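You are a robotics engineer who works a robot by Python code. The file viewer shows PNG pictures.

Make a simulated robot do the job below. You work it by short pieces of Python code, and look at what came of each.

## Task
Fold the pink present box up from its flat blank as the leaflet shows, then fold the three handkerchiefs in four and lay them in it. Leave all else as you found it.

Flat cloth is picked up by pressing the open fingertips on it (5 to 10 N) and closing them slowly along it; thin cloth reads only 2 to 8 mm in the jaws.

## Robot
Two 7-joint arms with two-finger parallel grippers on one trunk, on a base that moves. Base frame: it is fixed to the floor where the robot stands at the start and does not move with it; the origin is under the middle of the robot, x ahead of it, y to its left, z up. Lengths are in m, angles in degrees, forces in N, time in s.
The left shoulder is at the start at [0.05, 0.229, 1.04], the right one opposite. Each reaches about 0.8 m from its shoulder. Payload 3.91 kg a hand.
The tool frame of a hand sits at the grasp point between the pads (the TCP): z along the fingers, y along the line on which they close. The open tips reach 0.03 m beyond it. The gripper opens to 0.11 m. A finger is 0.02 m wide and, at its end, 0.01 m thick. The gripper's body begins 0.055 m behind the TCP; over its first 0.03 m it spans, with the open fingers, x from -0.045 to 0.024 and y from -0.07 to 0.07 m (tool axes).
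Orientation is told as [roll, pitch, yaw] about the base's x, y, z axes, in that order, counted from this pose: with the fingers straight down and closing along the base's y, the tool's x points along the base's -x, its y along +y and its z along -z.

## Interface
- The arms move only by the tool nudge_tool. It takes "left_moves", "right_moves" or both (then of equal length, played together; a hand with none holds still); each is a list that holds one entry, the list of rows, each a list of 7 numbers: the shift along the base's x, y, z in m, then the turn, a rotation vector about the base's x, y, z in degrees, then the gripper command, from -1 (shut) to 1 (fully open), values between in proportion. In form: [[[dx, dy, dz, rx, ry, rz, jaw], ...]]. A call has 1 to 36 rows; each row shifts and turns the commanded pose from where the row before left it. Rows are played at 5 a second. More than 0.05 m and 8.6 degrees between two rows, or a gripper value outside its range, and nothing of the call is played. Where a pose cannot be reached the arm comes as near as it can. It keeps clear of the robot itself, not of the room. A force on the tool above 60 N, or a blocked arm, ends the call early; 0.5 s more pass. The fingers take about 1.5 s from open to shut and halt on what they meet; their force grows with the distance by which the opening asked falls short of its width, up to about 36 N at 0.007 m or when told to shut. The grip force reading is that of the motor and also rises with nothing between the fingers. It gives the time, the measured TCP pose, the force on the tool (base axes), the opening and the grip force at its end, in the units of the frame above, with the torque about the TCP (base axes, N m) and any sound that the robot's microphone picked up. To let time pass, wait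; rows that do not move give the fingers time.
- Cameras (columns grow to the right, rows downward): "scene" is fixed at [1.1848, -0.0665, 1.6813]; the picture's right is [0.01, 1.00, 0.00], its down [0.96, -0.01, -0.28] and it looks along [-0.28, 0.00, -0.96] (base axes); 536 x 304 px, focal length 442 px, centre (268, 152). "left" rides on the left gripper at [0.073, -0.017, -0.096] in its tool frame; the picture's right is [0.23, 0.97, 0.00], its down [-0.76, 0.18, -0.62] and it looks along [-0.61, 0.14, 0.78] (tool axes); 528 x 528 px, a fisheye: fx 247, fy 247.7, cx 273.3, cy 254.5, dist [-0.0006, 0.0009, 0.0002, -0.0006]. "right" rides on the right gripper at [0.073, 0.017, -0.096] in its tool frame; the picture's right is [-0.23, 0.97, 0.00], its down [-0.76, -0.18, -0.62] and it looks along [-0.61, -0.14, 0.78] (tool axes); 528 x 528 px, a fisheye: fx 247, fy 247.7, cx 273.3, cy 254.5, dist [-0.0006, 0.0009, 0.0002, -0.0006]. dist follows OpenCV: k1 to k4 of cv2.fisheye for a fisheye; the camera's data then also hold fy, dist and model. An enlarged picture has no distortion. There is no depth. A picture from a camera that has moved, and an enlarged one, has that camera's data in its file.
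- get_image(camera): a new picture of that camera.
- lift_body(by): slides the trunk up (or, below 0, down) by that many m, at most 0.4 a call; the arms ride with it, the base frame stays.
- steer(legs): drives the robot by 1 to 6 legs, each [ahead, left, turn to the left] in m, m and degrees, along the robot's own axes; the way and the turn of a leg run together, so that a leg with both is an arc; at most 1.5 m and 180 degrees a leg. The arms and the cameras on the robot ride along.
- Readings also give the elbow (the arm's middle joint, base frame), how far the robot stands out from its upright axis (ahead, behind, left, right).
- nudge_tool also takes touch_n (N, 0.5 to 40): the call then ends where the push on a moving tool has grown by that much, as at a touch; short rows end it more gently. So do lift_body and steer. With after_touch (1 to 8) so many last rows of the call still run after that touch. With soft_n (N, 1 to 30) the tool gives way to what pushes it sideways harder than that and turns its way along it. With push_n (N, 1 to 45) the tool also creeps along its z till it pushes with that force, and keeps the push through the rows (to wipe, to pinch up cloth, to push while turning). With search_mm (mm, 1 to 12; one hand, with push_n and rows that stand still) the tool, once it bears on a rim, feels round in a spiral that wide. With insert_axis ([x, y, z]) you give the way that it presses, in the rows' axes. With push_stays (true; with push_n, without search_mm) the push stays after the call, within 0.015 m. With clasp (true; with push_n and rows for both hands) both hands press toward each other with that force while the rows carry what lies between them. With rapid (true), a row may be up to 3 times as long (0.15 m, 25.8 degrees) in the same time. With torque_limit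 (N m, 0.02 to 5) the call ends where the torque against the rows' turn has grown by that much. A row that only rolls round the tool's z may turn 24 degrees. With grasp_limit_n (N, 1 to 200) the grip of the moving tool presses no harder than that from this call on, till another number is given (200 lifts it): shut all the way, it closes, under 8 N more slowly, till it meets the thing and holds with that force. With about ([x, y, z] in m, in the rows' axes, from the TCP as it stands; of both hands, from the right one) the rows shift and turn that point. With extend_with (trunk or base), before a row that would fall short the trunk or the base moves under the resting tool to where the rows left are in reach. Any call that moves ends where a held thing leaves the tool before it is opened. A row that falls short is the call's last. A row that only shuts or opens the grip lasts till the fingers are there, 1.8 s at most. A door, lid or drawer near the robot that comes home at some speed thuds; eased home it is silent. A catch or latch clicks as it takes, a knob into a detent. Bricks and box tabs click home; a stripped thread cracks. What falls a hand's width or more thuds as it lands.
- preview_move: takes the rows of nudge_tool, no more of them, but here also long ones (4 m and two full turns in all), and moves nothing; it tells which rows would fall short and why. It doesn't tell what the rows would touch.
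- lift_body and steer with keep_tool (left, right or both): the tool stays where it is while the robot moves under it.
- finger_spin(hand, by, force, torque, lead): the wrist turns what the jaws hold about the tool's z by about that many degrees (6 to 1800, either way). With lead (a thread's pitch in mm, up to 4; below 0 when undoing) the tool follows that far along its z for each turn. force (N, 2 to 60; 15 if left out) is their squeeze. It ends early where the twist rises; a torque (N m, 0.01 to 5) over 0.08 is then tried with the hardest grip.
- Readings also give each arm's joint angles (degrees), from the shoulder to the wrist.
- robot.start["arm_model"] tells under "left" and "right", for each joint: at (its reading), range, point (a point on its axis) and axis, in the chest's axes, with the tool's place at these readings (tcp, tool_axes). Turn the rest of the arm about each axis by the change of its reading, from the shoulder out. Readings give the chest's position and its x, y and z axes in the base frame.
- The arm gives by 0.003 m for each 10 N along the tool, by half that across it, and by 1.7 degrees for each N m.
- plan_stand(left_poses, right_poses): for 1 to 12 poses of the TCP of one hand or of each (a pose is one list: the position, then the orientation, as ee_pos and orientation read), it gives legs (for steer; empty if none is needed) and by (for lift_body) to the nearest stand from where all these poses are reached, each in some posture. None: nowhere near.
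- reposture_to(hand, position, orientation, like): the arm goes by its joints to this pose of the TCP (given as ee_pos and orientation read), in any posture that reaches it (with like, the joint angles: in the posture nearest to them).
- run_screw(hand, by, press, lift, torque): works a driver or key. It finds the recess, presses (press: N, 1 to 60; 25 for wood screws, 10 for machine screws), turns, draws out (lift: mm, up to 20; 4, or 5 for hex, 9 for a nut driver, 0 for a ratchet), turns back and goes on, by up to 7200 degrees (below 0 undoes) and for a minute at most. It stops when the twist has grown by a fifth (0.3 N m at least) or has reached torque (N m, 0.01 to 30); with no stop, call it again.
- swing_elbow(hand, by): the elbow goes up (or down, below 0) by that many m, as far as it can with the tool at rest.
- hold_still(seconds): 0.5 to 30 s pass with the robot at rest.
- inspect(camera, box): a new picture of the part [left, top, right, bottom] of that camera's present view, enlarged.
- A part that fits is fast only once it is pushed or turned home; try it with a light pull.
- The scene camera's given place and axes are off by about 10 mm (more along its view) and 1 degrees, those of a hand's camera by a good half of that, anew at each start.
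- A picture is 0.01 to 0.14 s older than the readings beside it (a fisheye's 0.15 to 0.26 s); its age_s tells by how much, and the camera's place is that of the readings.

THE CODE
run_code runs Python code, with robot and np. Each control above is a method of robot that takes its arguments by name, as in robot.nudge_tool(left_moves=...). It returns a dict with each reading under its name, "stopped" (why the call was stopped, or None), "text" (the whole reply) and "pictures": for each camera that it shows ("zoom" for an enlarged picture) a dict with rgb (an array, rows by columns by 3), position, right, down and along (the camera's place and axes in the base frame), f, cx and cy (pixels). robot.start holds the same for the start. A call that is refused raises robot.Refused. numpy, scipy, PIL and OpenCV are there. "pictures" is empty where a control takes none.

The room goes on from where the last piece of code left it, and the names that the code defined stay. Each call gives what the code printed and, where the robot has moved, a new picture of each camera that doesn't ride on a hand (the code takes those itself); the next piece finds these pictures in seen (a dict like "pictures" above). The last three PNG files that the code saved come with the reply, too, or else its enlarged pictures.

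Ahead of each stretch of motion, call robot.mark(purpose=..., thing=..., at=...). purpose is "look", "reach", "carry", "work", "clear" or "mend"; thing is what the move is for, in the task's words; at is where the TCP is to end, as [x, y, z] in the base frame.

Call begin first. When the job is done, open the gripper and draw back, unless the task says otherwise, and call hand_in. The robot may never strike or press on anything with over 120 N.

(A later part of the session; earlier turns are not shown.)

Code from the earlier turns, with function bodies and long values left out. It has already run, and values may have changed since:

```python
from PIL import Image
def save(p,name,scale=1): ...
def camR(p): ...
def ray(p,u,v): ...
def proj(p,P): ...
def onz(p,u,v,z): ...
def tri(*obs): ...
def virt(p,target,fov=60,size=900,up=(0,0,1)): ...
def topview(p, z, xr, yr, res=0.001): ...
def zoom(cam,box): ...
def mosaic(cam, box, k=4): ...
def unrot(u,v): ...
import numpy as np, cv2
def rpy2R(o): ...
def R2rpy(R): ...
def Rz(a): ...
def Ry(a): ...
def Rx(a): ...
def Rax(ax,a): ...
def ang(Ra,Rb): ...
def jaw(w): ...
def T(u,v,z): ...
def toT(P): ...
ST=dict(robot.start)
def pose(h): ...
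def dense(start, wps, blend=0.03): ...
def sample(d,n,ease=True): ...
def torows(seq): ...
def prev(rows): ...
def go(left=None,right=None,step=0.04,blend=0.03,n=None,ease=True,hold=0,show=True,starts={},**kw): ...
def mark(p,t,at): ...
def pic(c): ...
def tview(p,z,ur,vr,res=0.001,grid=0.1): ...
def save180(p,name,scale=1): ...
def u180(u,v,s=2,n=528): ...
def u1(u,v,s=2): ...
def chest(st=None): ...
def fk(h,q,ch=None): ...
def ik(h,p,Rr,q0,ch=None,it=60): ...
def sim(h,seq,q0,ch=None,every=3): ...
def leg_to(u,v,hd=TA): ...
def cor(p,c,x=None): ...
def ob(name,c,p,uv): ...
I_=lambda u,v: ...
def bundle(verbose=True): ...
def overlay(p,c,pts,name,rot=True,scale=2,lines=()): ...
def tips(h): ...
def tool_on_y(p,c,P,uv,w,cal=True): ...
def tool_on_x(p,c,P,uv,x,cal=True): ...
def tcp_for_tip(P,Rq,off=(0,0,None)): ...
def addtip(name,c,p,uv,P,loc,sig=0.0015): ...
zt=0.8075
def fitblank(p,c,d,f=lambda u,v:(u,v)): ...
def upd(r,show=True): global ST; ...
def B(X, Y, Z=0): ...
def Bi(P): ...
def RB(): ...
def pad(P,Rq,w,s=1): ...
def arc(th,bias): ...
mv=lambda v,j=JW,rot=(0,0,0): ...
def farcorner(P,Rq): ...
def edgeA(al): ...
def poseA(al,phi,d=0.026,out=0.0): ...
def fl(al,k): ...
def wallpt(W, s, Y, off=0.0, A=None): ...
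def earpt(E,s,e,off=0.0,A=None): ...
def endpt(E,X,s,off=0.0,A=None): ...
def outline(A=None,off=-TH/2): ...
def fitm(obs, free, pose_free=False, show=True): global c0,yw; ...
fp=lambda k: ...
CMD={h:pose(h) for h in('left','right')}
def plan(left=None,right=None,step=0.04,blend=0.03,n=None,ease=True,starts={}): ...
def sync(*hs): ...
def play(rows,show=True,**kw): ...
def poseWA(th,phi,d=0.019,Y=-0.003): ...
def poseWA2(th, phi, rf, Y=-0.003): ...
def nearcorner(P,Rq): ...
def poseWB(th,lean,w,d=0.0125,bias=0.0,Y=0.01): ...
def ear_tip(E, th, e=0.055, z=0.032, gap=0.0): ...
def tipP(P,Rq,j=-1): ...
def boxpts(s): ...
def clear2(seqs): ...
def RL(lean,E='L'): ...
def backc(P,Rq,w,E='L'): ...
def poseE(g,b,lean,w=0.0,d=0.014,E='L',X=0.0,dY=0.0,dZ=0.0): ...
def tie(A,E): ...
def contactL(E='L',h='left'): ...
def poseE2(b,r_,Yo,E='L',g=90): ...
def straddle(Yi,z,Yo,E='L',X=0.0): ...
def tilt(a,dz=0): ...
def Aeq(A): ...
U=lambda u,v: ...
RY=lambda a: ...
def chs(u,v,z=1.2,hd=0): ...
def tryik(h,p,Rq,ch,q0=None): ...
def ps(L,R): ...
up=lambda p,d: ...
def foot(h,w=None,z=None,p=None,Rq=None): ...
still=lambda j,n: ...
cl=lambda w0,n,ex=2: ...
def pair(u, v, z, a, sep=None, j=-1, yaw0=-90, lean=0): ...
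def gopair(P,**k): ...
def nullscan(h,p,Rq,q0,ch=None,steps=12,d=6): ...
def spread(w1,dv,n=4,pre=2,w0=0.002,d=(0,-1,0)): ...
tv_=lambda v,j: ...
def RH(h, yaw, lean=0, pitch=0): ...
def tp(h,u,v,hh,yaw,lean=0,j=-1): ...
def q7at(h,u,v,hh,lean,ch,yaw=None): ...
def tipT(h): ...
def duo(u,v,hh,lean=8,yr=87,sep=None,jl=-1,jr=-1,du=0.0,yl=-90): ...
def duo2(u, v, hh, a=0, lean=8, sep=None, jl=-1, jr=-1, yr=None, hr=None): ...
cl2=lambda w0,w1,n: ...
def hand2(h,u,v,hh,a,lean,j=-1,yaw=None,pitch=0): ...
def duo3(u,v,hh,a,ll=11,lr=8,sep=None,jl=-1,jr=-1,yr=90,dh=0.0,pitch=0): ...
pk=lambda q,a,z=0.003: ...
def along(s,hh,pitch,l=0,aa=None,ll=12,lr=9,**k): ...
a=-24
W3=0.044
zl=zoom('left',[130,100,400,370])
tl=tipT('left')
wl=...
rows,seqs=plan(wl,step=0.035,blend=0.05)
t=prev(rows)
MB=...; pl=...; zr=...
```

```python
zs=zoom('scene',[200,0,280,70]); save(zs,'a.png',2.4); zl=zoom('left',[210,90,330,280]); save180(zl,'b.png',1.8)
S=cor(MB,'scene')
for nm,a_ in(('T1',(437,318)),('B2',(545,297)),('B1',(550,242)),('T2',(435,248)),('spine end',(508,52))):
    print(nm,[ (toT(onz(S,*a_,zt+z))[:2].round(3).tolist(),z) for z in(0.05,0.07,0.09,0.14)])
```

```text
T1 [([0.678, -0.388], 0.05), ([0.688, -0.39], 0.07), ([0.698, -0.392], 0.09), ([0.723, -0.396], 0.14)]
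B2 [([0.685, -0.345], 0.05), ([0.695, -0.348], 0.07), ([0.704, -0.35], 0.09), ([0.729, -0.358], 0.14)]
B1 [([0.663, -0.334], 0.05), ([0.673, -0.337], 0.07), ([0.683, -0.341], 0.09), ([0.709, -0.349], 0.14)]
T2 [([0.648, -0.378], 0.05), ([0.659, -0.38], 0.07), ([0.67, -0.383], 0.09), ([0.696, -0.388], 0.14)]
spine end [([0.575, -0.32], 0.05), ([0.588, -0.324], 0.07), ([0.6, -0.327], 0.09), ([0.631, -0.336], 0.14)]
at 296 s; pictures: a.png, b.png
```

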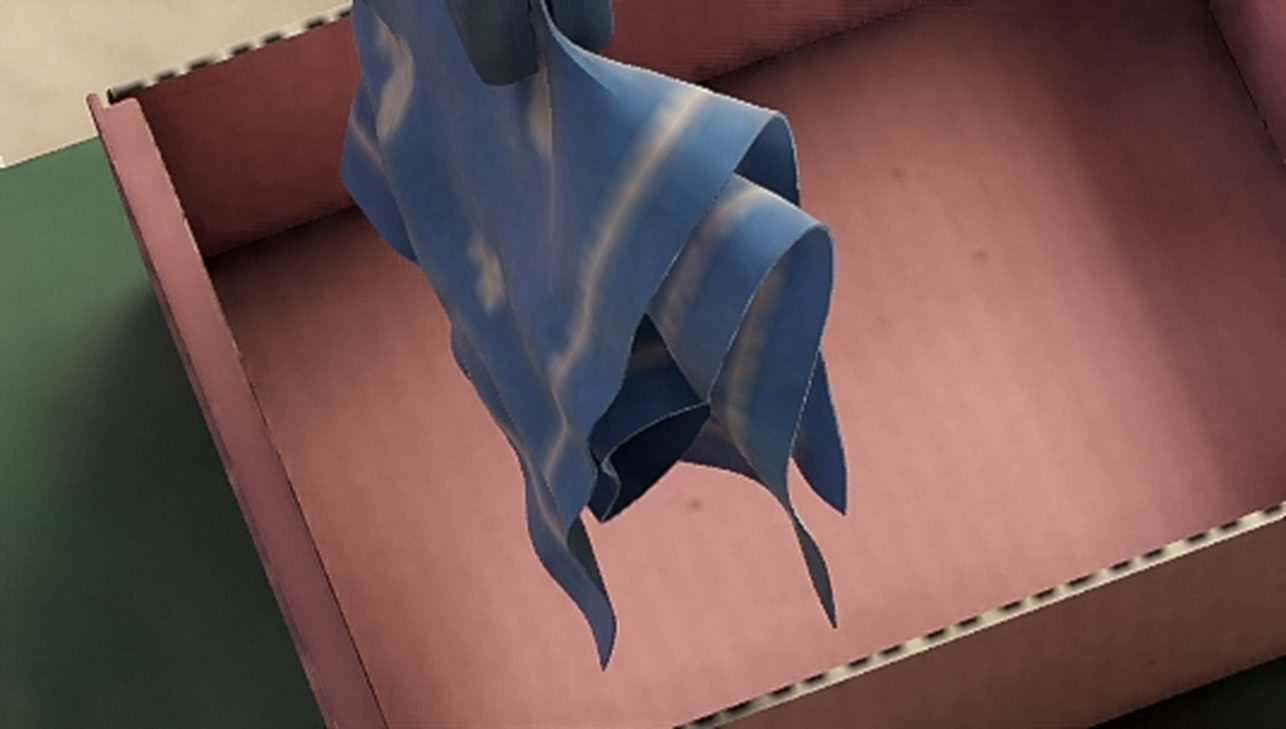

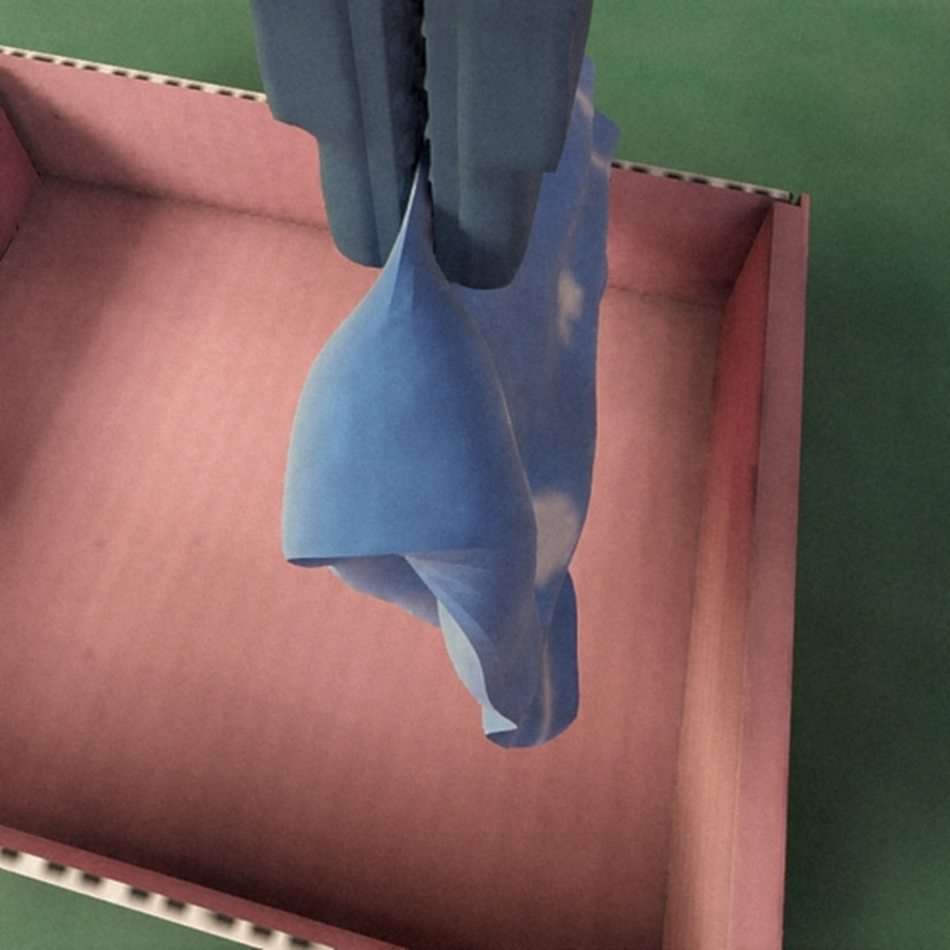

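```python
qL=cor(pl,'left'); bx=[pk(qL,u180(*a_),0.066) for a_ in((629,914),(668,588),(164,760),(291,517))]; print(bx,np.mean(bx,0))
uc=float(np.mean(bx,0)[0])-0.004; vc=float(np.mean(bx,0)[1])
wl=[hand2('left',uc,vc+dv,hh,91,0,-1,pitch=p) for dv,hh,p in((-0.064,0.136,18),(-0.04,0.11,22),(0.004,0.075,22),(0.043,0.042,15),(0.064,0.022,9))]
rows,seqs=plan(wl,step=0.022,blend=0.02); t=prev(rows); print(len(rows['left']),t)
if 'every row' in t:
    mark('carry','blue handkerchief',wl[-1][0])
    r=play(rows)
    zl=zoom('left',[80,60,400,380]); save180(zl,'b.png',1.7); MB=mosaic('scene',[150,0,340,110],5); save(MB,'a.png')
```

```text
[array([ 0.5386, -0.4487]), array([ 0.7035, -0.4446]), array([ 0.5343, -0.217 ]), array([ 0.6995, -0.215 ])] [ 0.619  -0.3313]
15 every row is in reach
t 299.8 stopped: None
  left T [ 0.6157 -0.2636  0.8536] ori [-9.1, 0.3, 21.4] F [ 0.1 -0.6  0.1] M [ 0.07  0.02 -0.01] w 0.0025 g 36.2 q [ 100   85 -130  103   93  -58   15]
  right T [ 0.5856 -0.8599  0.952 ] ori [0.2, 0.0, 30.1] F [-0.1  0.3  0. ] M [-0.04 -0.02  0.  ] w 0.0352 g 0.0 q [  80   50  -92  133 -101   87 -106]
  cmd-meas mm {'left': [-0.8, 0.2, 0.6], 'right': [0.0, 0.1, 0.5]}
at 300 s; pictures: scene, b.png, a.png
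```

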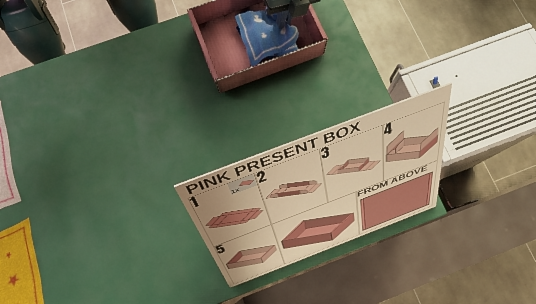

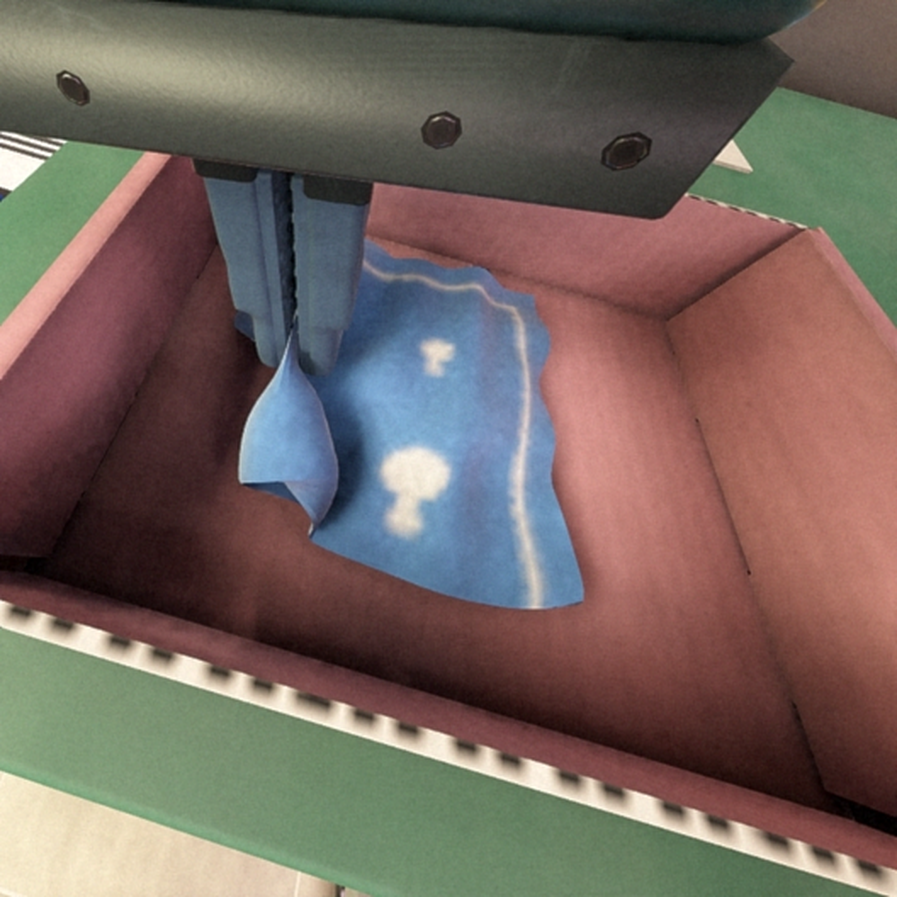

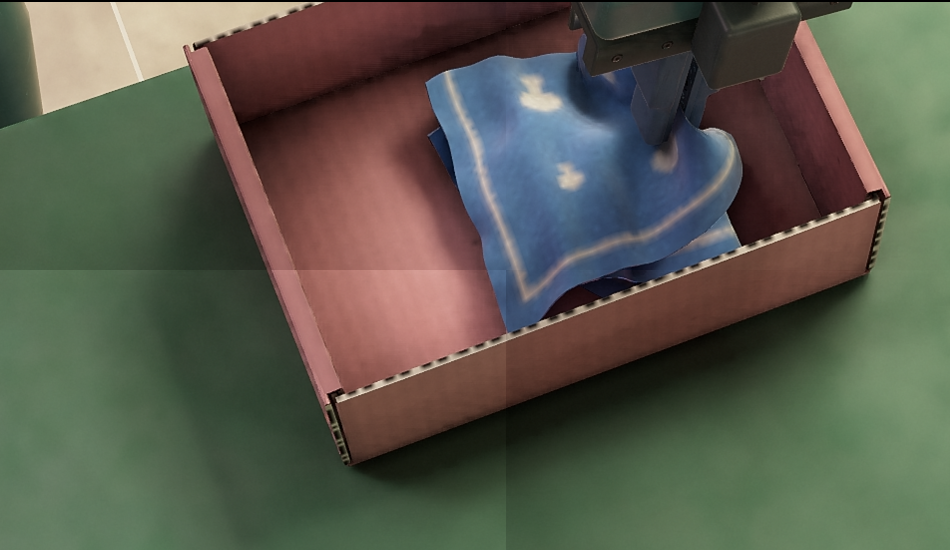

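```python
zs=zoom('scene',[235,10,315,72]); save(zs,'a.png',2.4); zl=zoom('left',[270,200,380,330]); save180(zl,'b.png',1.8)
```

```text
at 300 s; pictures: a.png, b.png
```

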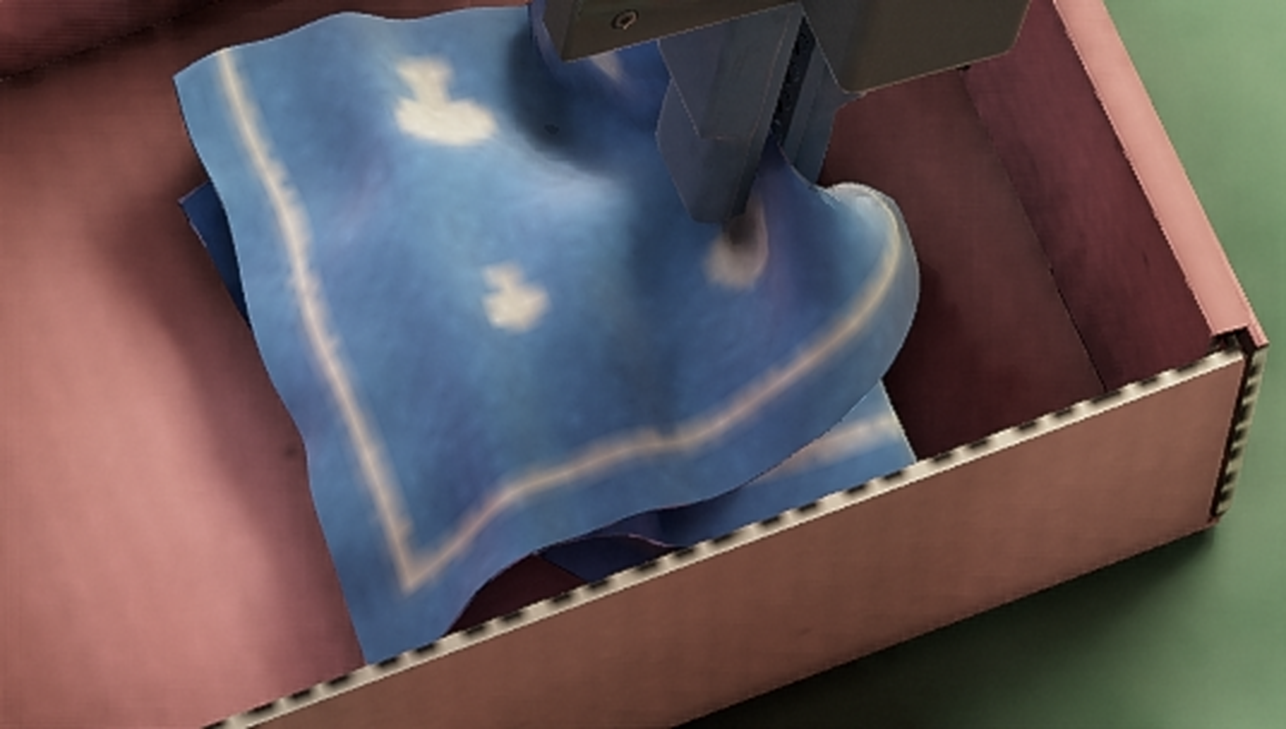

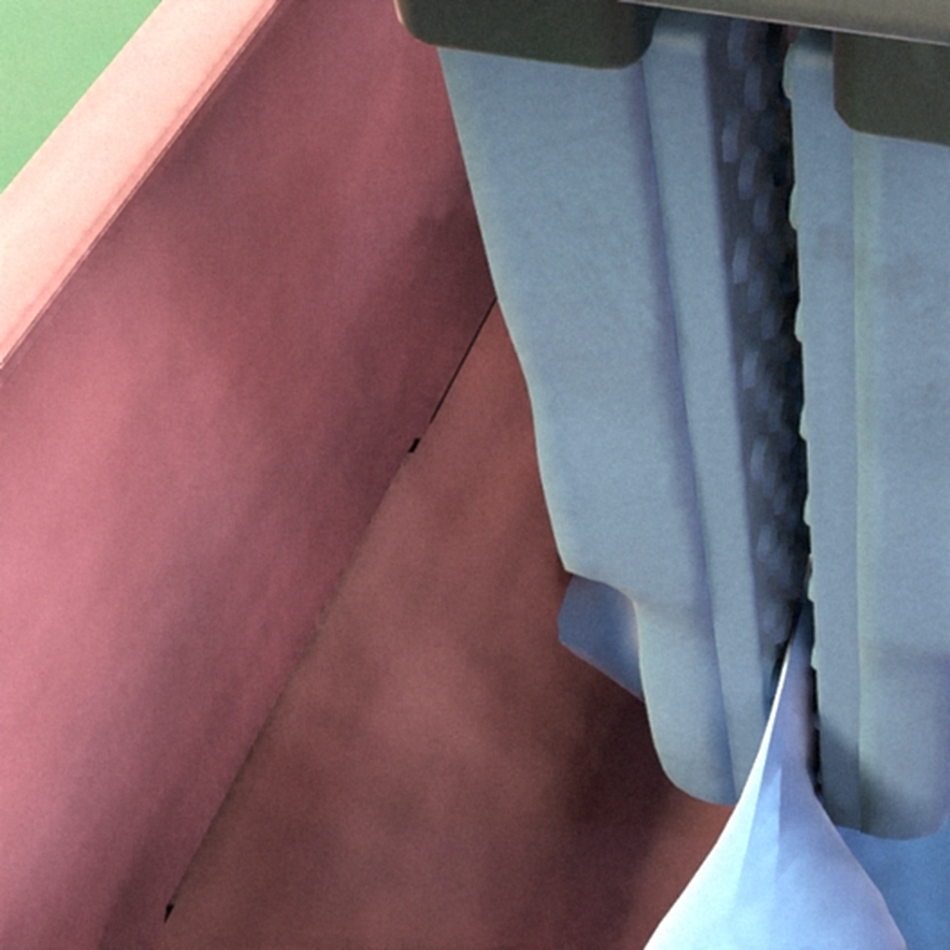

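```python
v0=vc+0.064
wl=[hand2('left',uc-0.002,v0+0.005,0.014,91,0,-1,pitch=10)]
rows={'left':torows([(*CMD['left'],-1)]+wl+[hand2('left',uc-0.002,v0+0.004,0.014,91,0,jaw(0.012),pitch=10),hand2('left',uc-0.002,v0+0.002,0.015,91,0,jaw(0.022),pitch=9),
  hand2('left',uc-0.002,v0+0.006,0.026,91,0,jaw(0.026),pitch=7),hand2('left',uc-0.002,v0+0.009,0.045,91,0,jaw(0.028),pitch=4),hand2('left',uc-0.002,v0+0.006,0.075,91,0,jaw(0.032),pitch=2),hand2('left',uc-0.005,v0-0.01,0.105,91,0,jaw(0.034))])}
mark('clear','blue handkerchief',T(uc-0.005,v0-0.01,0.9375))
r=play(rows); sync()
zl=zoom('left',[100,60,380,340]); save180(zl,'b.png',1.7); MB=mosaic('scene',[150,0,340,110],5); save(MB,'a.png')
```

```text
t 302.1 stopped: None
  left T [ 0.6106 -0.2775  0.9366] ori [0.1, -0.1, 21.5] F [-0.1  0.3 -0.3] M [-0.02 -0.02  0.  ] w 0.0324 g 0.0 q [ 106   90 -120  116   84  -78   28]
  right T [ 0.5856 -0.8599  0.952 ] ori [0.2, 0.0, 30.1] F [-0.2  0.2  0. ] M [-0.02 -0.02  0.01] w 0.0352 g 0.0 q [  80   50  -92  133 -101   87 -106]
  cmd-meas mm {'left': [-0.6, 0.1, 0.9], 'right': [0.0, 0.1, 0.5]}
at 302 s; pictures: scene, b.png, a.png
```

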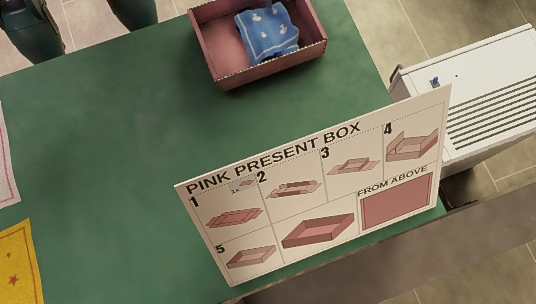

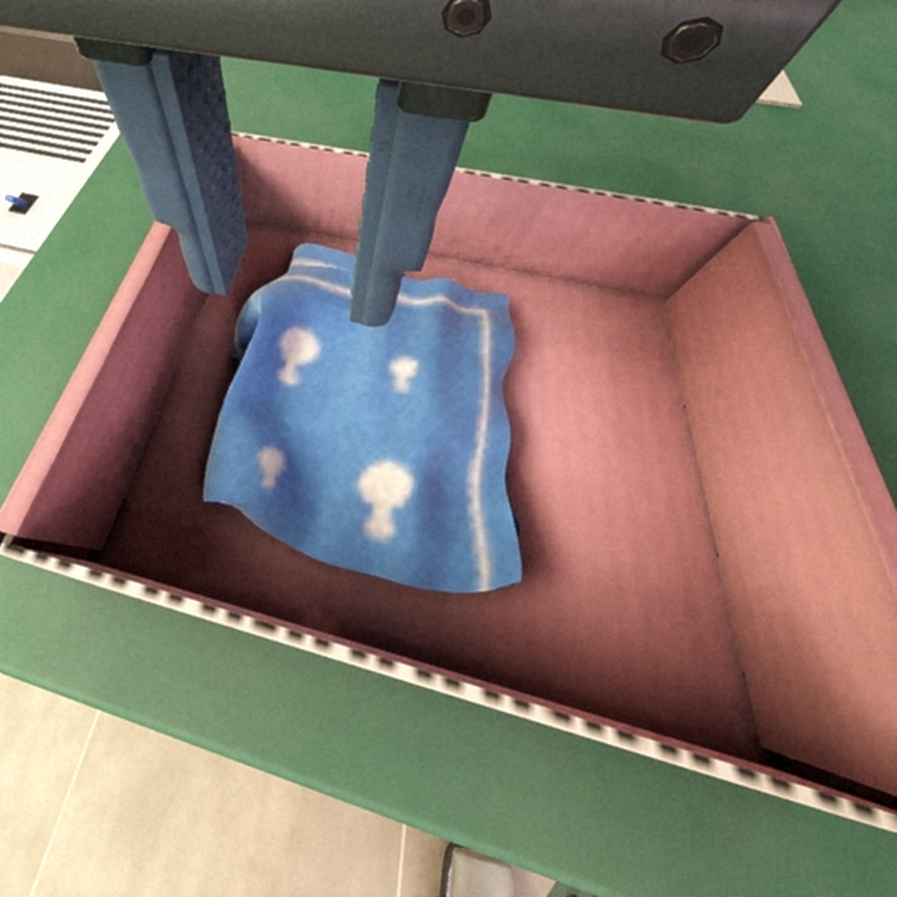

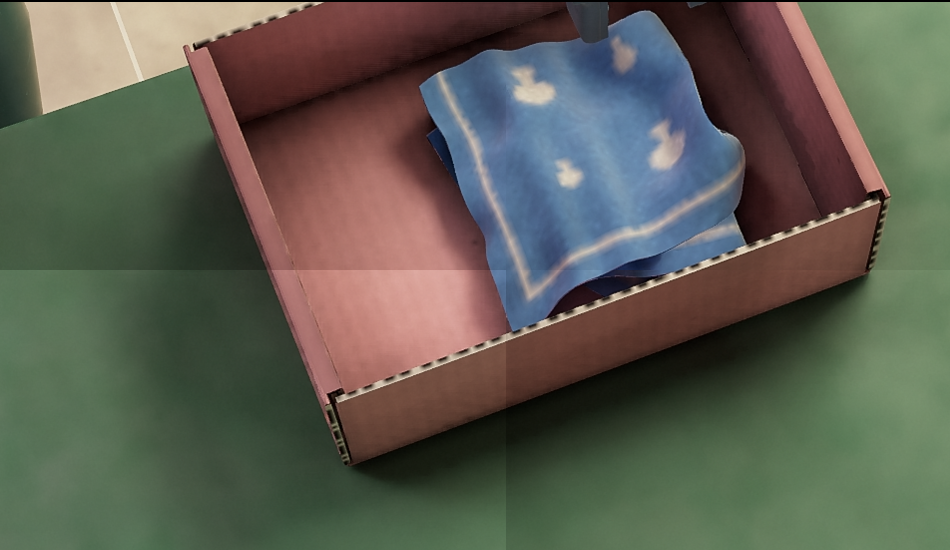

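```python
S=cor(MB,'scene'); qL=cor(zl,'left'); U7=lambda u,v:u180(u,v,1.7)
for nm,a_,b_ in(('L far',(665,145),(299,352)),('s near',(623,55),(270,467)),('L near',(533,88),(385,492)),('s far',(568,174),(404,372)),('T1 near',(420,87),(521,582)),('hem corner',(530,297),(486,315)),('spine near',(648,12),(204,500))):
    X,e=tri((S,*a_),(qL,*U7(*b_))); print(nm,(toT(X)-[0,0,zt]).round(3),e.round(4)[0])
print('bottom corner',pk(S,(428,136),0.006),'bottom edge',pk(S,(592,288),0.006),'inner loop',pk(S,(738,220),0.012))
z1=zoom('left',[205,195,340,300]); save180(z1,'a.png',1.8); zs=zoom('scene',[235,25,305,75]); save(zs,'b.png',2.4)
```

```text
L far [ 0.624 -0.271  0.023] 0.0018
s near [ 0.578 -0.272  0.024] 0.0017
L near [ 0.58  -0.314  0.026] 0.0019
s far [ 0.624 -0.315  0.028] 0.0018
T1 near [ 0.565 -0.359  0.031] 0.0017
hem corner [ 0.665 -0.348  0.017] 0.0022
spine near [ 0.562 -0.253  0.023] 0.0007
bottom corner [ 0.5738 -0.3587] bottom edge [ 0.6666 -0.3184] inner loop [ 0.6623 -0.2508]
at 302 s; pictures: a.png, b.png
```

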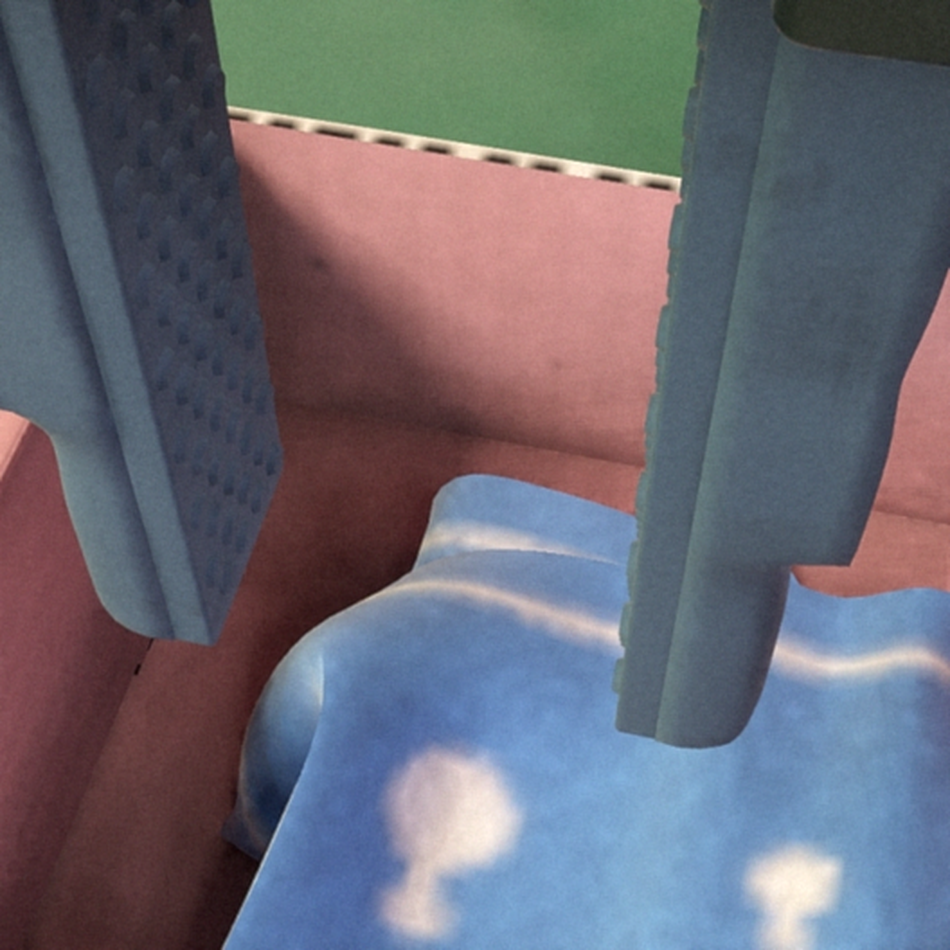

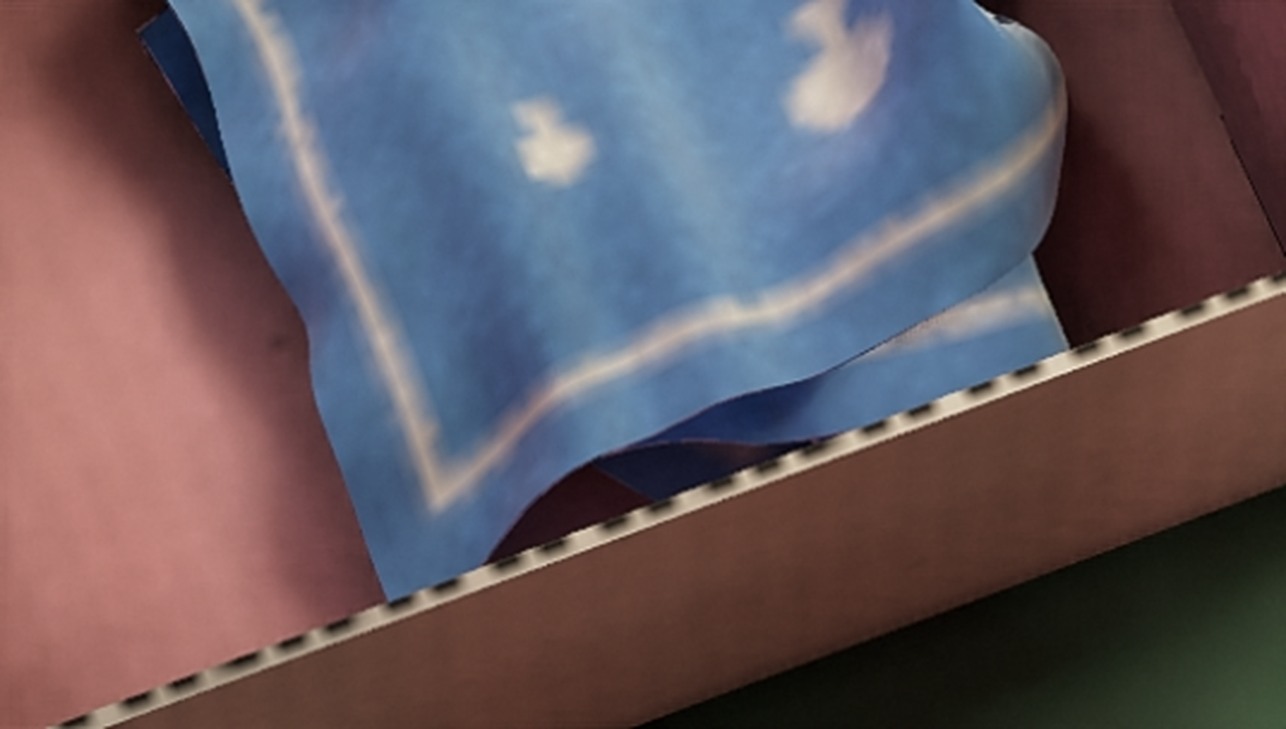

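```python
z1=zoom('left',[295,200,335,245]); im=np.asarray(z1['rgb']).astype(float); im=np.clip(255*(im/255)**0.6*1.1,0,255).astype(np.uint8)
Image.fromarray(im).rotate(180).resize((950,950),Image.LANCZOS).save('a.png')
z2=zoom('left',[165,130,250,270]); im=np.asarray(z2['rgb']).astype(float); im=np.clip(255*(im/255)**0.7,0,255).astype(np.uint8)
Image.fromarray(im).rotate(180).resize((950,950),Image.LANCZOS).save('b.png')
zs=zoom('scene',[258,44,294,64]); im=np.asarray(zs['rgb']).astype(float); im=np.clip(255*(im/255)**0.55,0,255).astype(np.uint8); Image.fromarray(im).resize((1072,608),Image.LANCZOS).save('c.png')
```

```text
at 302 s; pictures: a.png, b.png, c.png
```

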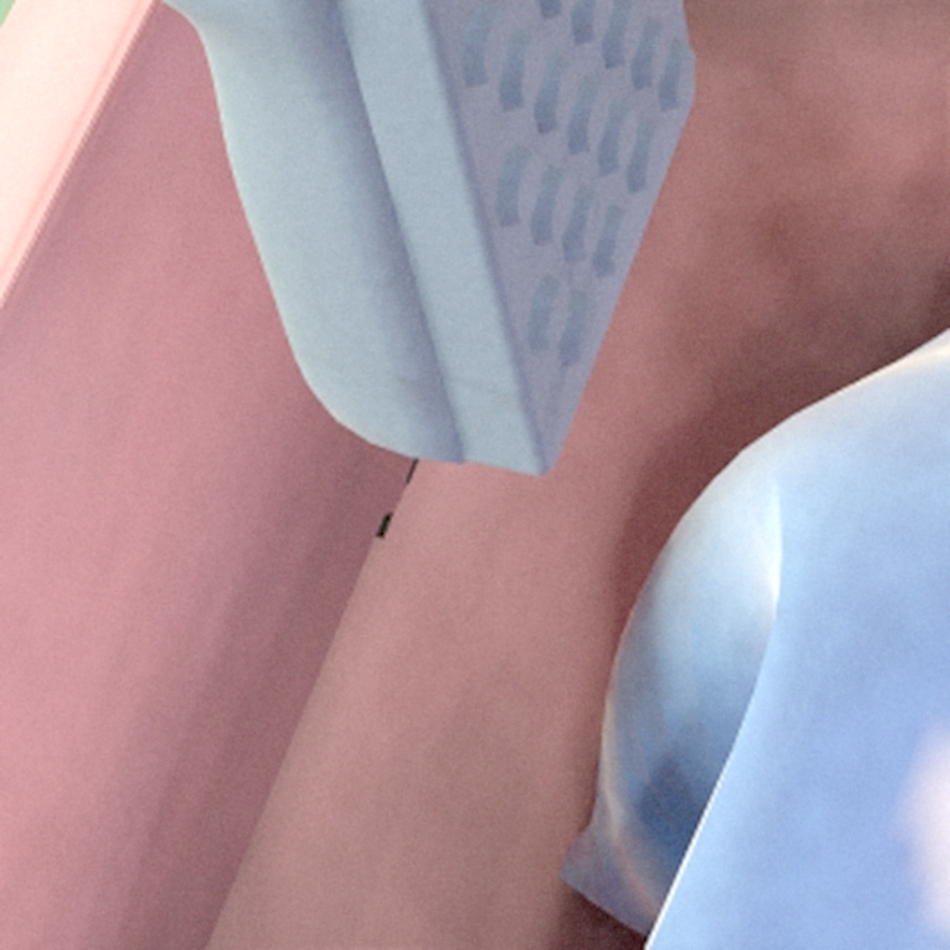

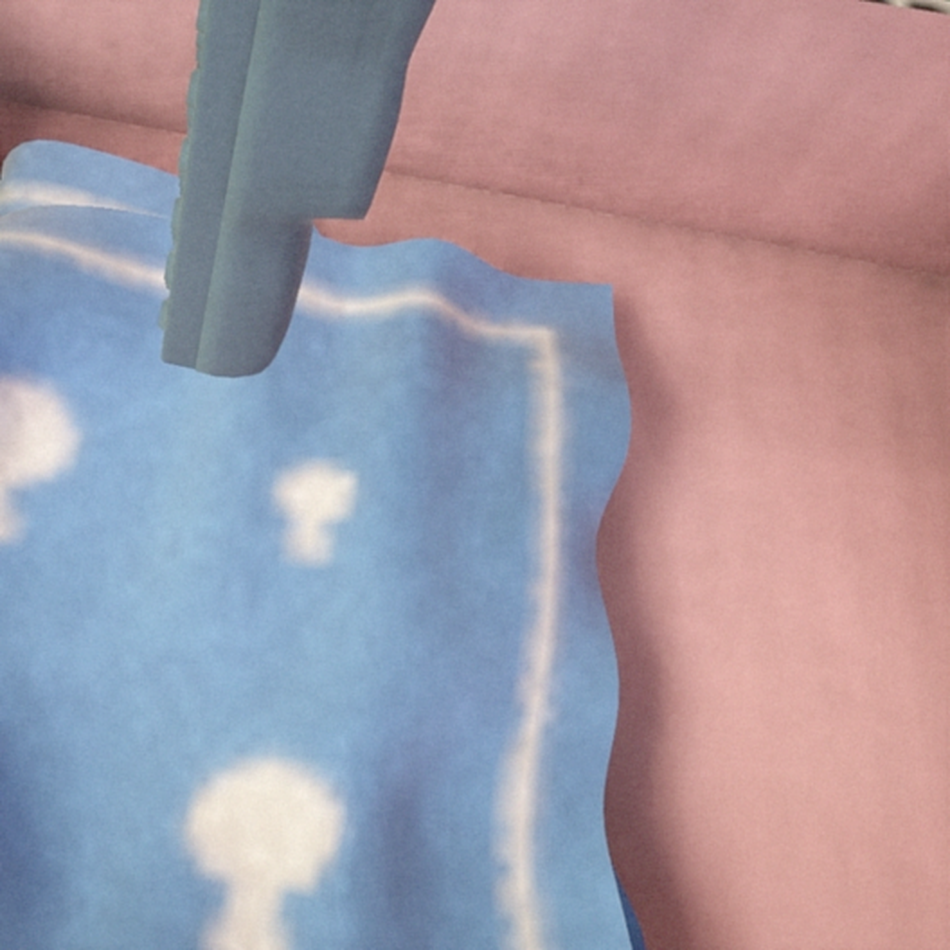

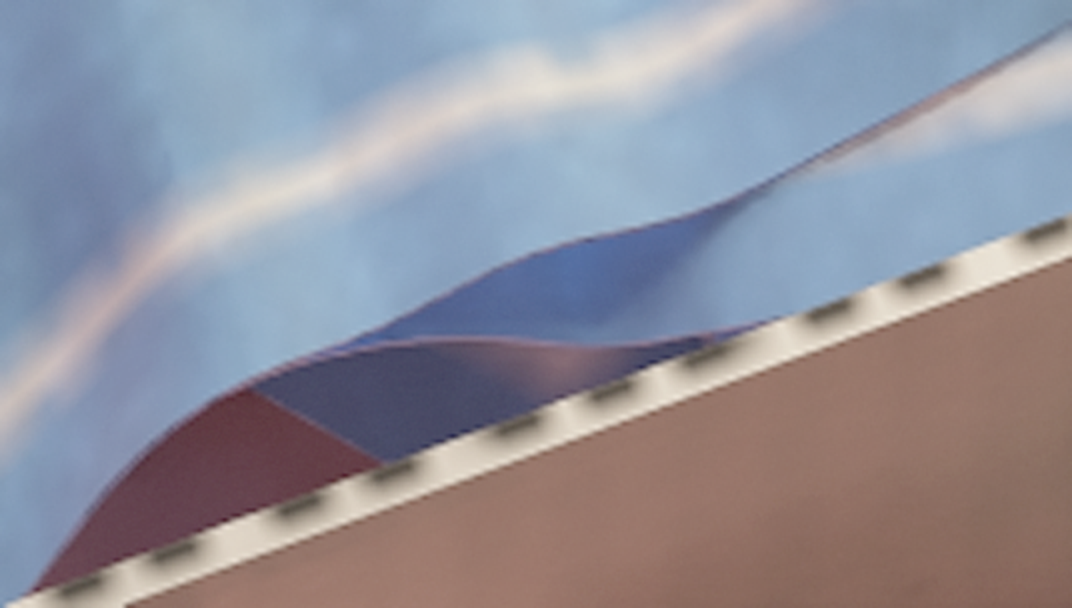

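```python
zl=zoom('left',[170,120,400,350])
W3=0.042
cand=hand2('left',0.631,-0.274,0.006,91,0,jaw(W3),pitch=0)
L=foot('left',w=W3,p=cand[0],Rq=cand[1])+foot('left',w=W3,p=cand[0]+[0,0,0.018],Rq=cand[1])
overlay(zl,'left',[],'a.png',scale=1.8,lines=L)
qL=cor(zl,'left'); print([pk(cor(pic('left'),'left'),a_,0.066) for a_ in()])
z0=zoom('left',[100,60,380,340]); q0=cor(z0,'left'); print('wall inner top',[pk(q0,U7(*a_),0.066) for a_ in((20,535),(168,228))],'foot',[pk(q0,U7(*a_),0.003) for a_ in((105,548),(200,300))])
```

```text
[]
wall inner top [array([ 0.5366, -0.2188]), array([ 0.6434, -0.2148])] foot [array([ 0.54  , -0.2199]), array([ 0.647 , -0.2152])]
at 302 s; pictures: a.png
```

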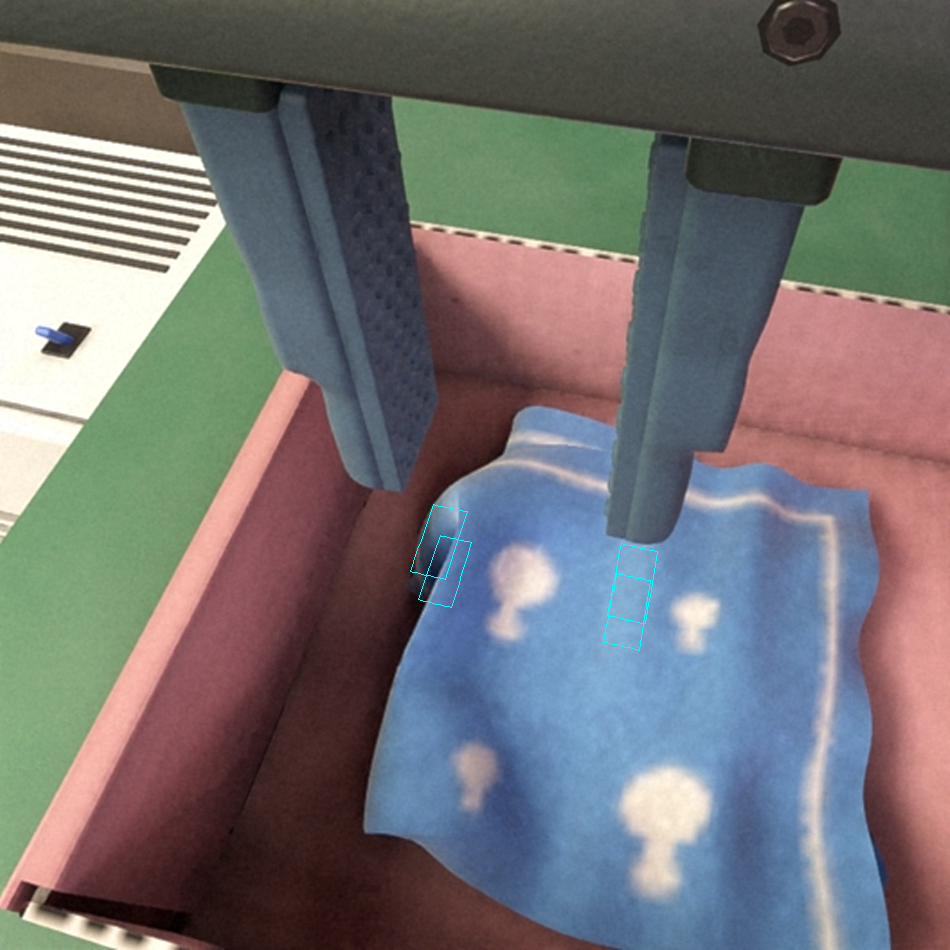

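```python
W3=0.044; j=jaw(W3)
wl=[hand2('left',0.620,-0.268,0.075,91,0,j),hand2('left',0.623,-0.2645,0.04,91,0,j),hand2('left',0.623,-0.2645,0.010,91,0,j)]
mark('mend','blue handkerchief: take it up again by the spine',wl[-1][0])
r=go(wl,step=0.025)
zl=zoom('left',[150,100,400,350]); save180(zl,'b.png',1.7); zs=zoom('scene',[235,10,315,72]); save(zs,'a.png',2)
```

```text
t 303.8 stopped: None
  left T [ 0.6228 -0.265   0.8428] ori [-0.1, 0.1, 21.1] F [-0.1  0.1  0.1] M [-0.01 -0.01  0.01] w 0.0435 g 0.1 q [  93   81 -125  105   81  -59   27]
  right T [ 0.5856 -0.8599  0.952 ] ori [0.2, 0.0, 30.1] F [-0.3  0.1 -0.1] M [-0.02 -0.03  0.01] w 0.0352 g 0.1 q [  80   50  -92  133 -101   87 -106]
  cmd-meas mm {'left': [0.2, 0.5, -0.3], 'right': [0.0, 0.0, 0.0]}
at 304 s; pictures: scene, b.png, a.png
```

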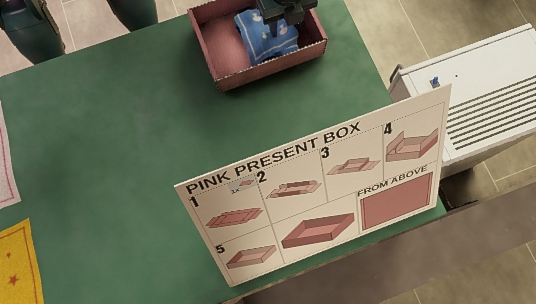

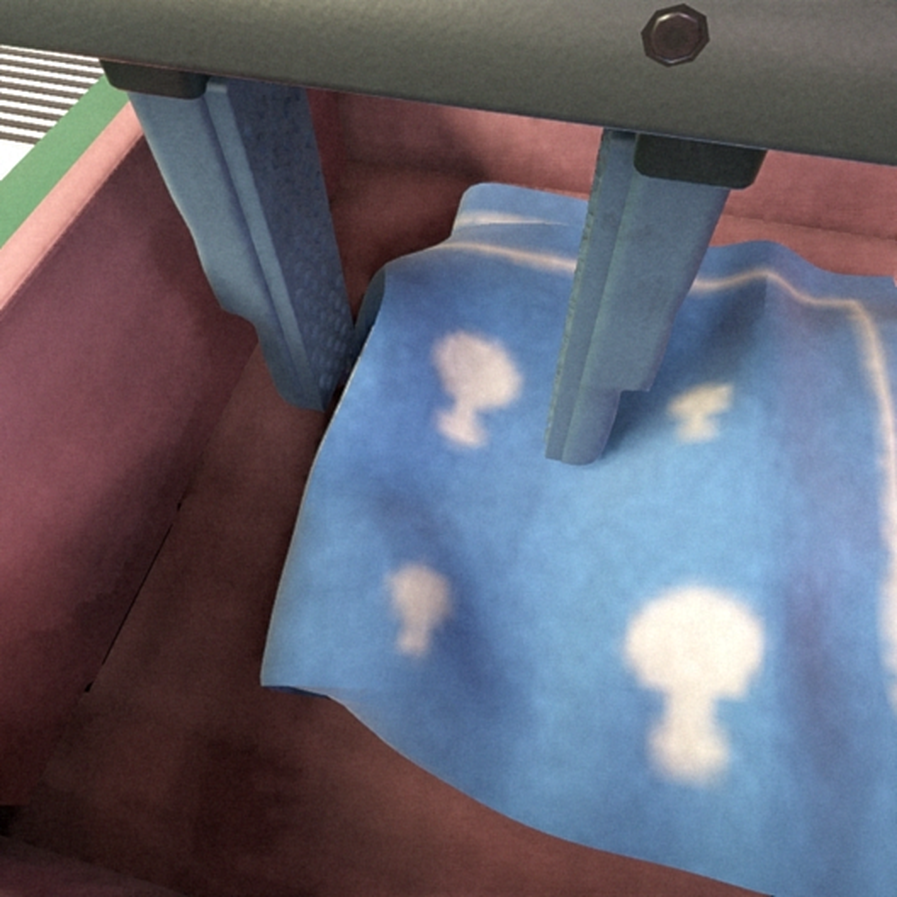

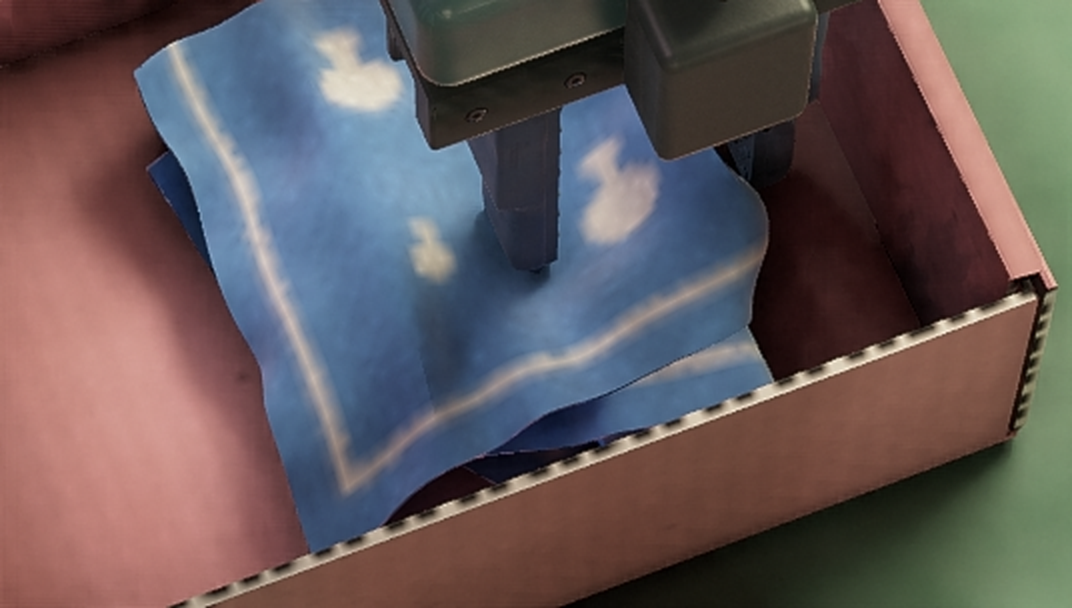

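```python
rows={'left':[tv_((0,0,-0.002),jaw(0.04))]+cl2(0.04,0.016,4)}
r=play(rows,grasp_limit_n=30)
zl=zoom('left',[150,100,400,350]); save180(zl,'b.png',1.7); zs=zoom('scene',[235,10,315,72]); save(zs,'a.png',2)
```

```text
t 306.1 stopped: None
  left T [ 0.6228 -0.2646  0.8411] ori [-0.1, 0.1, 21.1] F [-0.  -0.1  0.7] M [0.01 0.01 0.02] w 0.0078 g 25.7 q [  93   81 -125  105   81  -59   27]
  right T [ 0.5855 -0.86    0.952 ] ori [0.2, 0.0, 30.1] F [-0.1  0.   0.1] M [-0.   -0.01  0.  ] w 0.0352 g 0.1 q [  80   50  -92  133 -101   87 -106]
  cmd-meas mm {'left': [0.2, 0.1, -0.6], 'right': [0.0, 0.1, 0.0]}
at 306 s; pictures: scene, b.png, a.png
```

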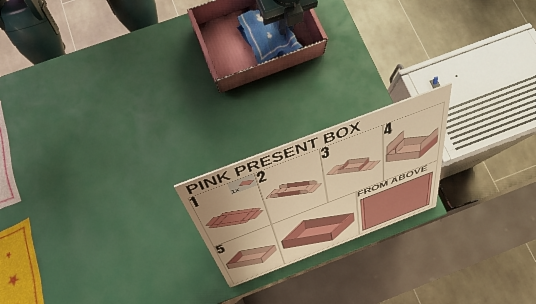

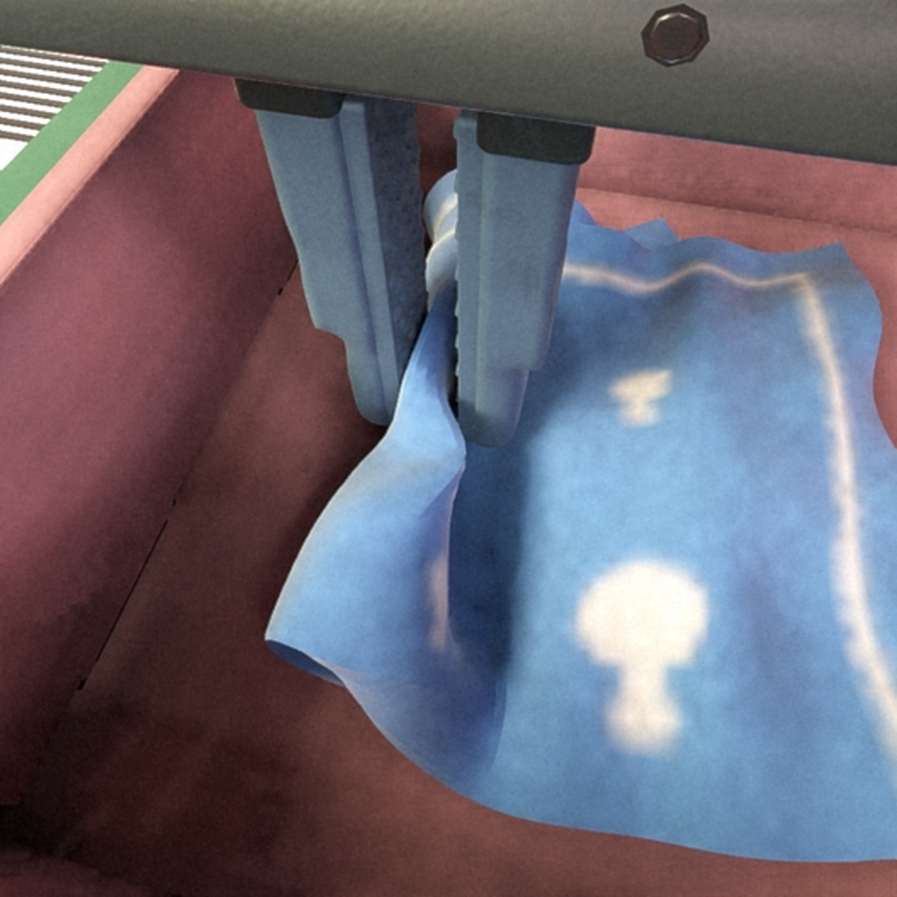

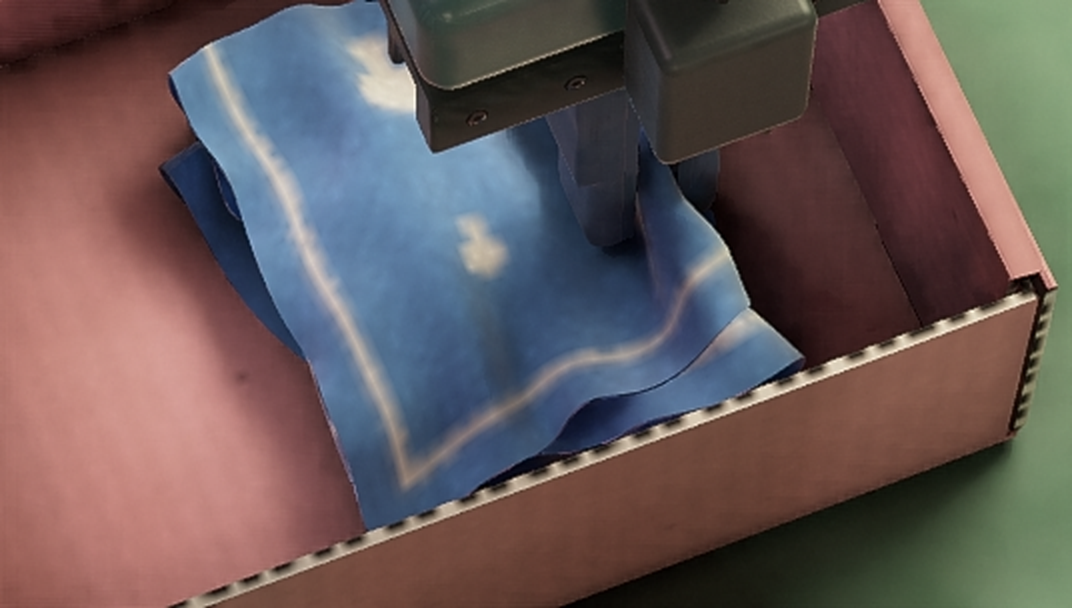

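```python
wl=[hand2('left',0.621,-0.272,0.06,91,0,-1),hand2('left',0.617,-0.31,0.15,91,0,-1),hand2('left',0.615,-0.39,0.195,91,0,-1)]
mark('mend','blue handkerchief: lay it in again',T(0.615,-0.265,0.845))
r=go(wl,step=0.028,blend=0.04)
zl=zoom('left',[190,70,350,290]); save180(zl,'b.png',1.7); zs=zoom('scene',[175,0,275,70]); save(zs,'a.png',2.4); print(ST['left_width'])
```

```text
t 308.7 stopped: None
  left T [ 0.6139 -0.3903  1.028 ] ori [-0.3, 0.1, 21.2] F [ 0.3 -0.1 -0.3] M [0.02 0.05 0.  ] w 0.0076 g 27.6 q [ 107   78 -104  128   94  -90   50]
  right T [ 0.5856 -0.8599  0.952 ] ori [0.2, 0.0, 30.1] F [-0.   0.2  0.1] M [-0.03  0.01  0.  ] w 0.0352 g 0.1 q [  80   50  -92  133 -101   87 -106]
  cmd-meas mm {'left': [1.1, 0.3, -0.5], 'right': [0.0, 0.0, 0.0]}
0.0076
at 309 s; pictures: scene, b.png, a.png
```

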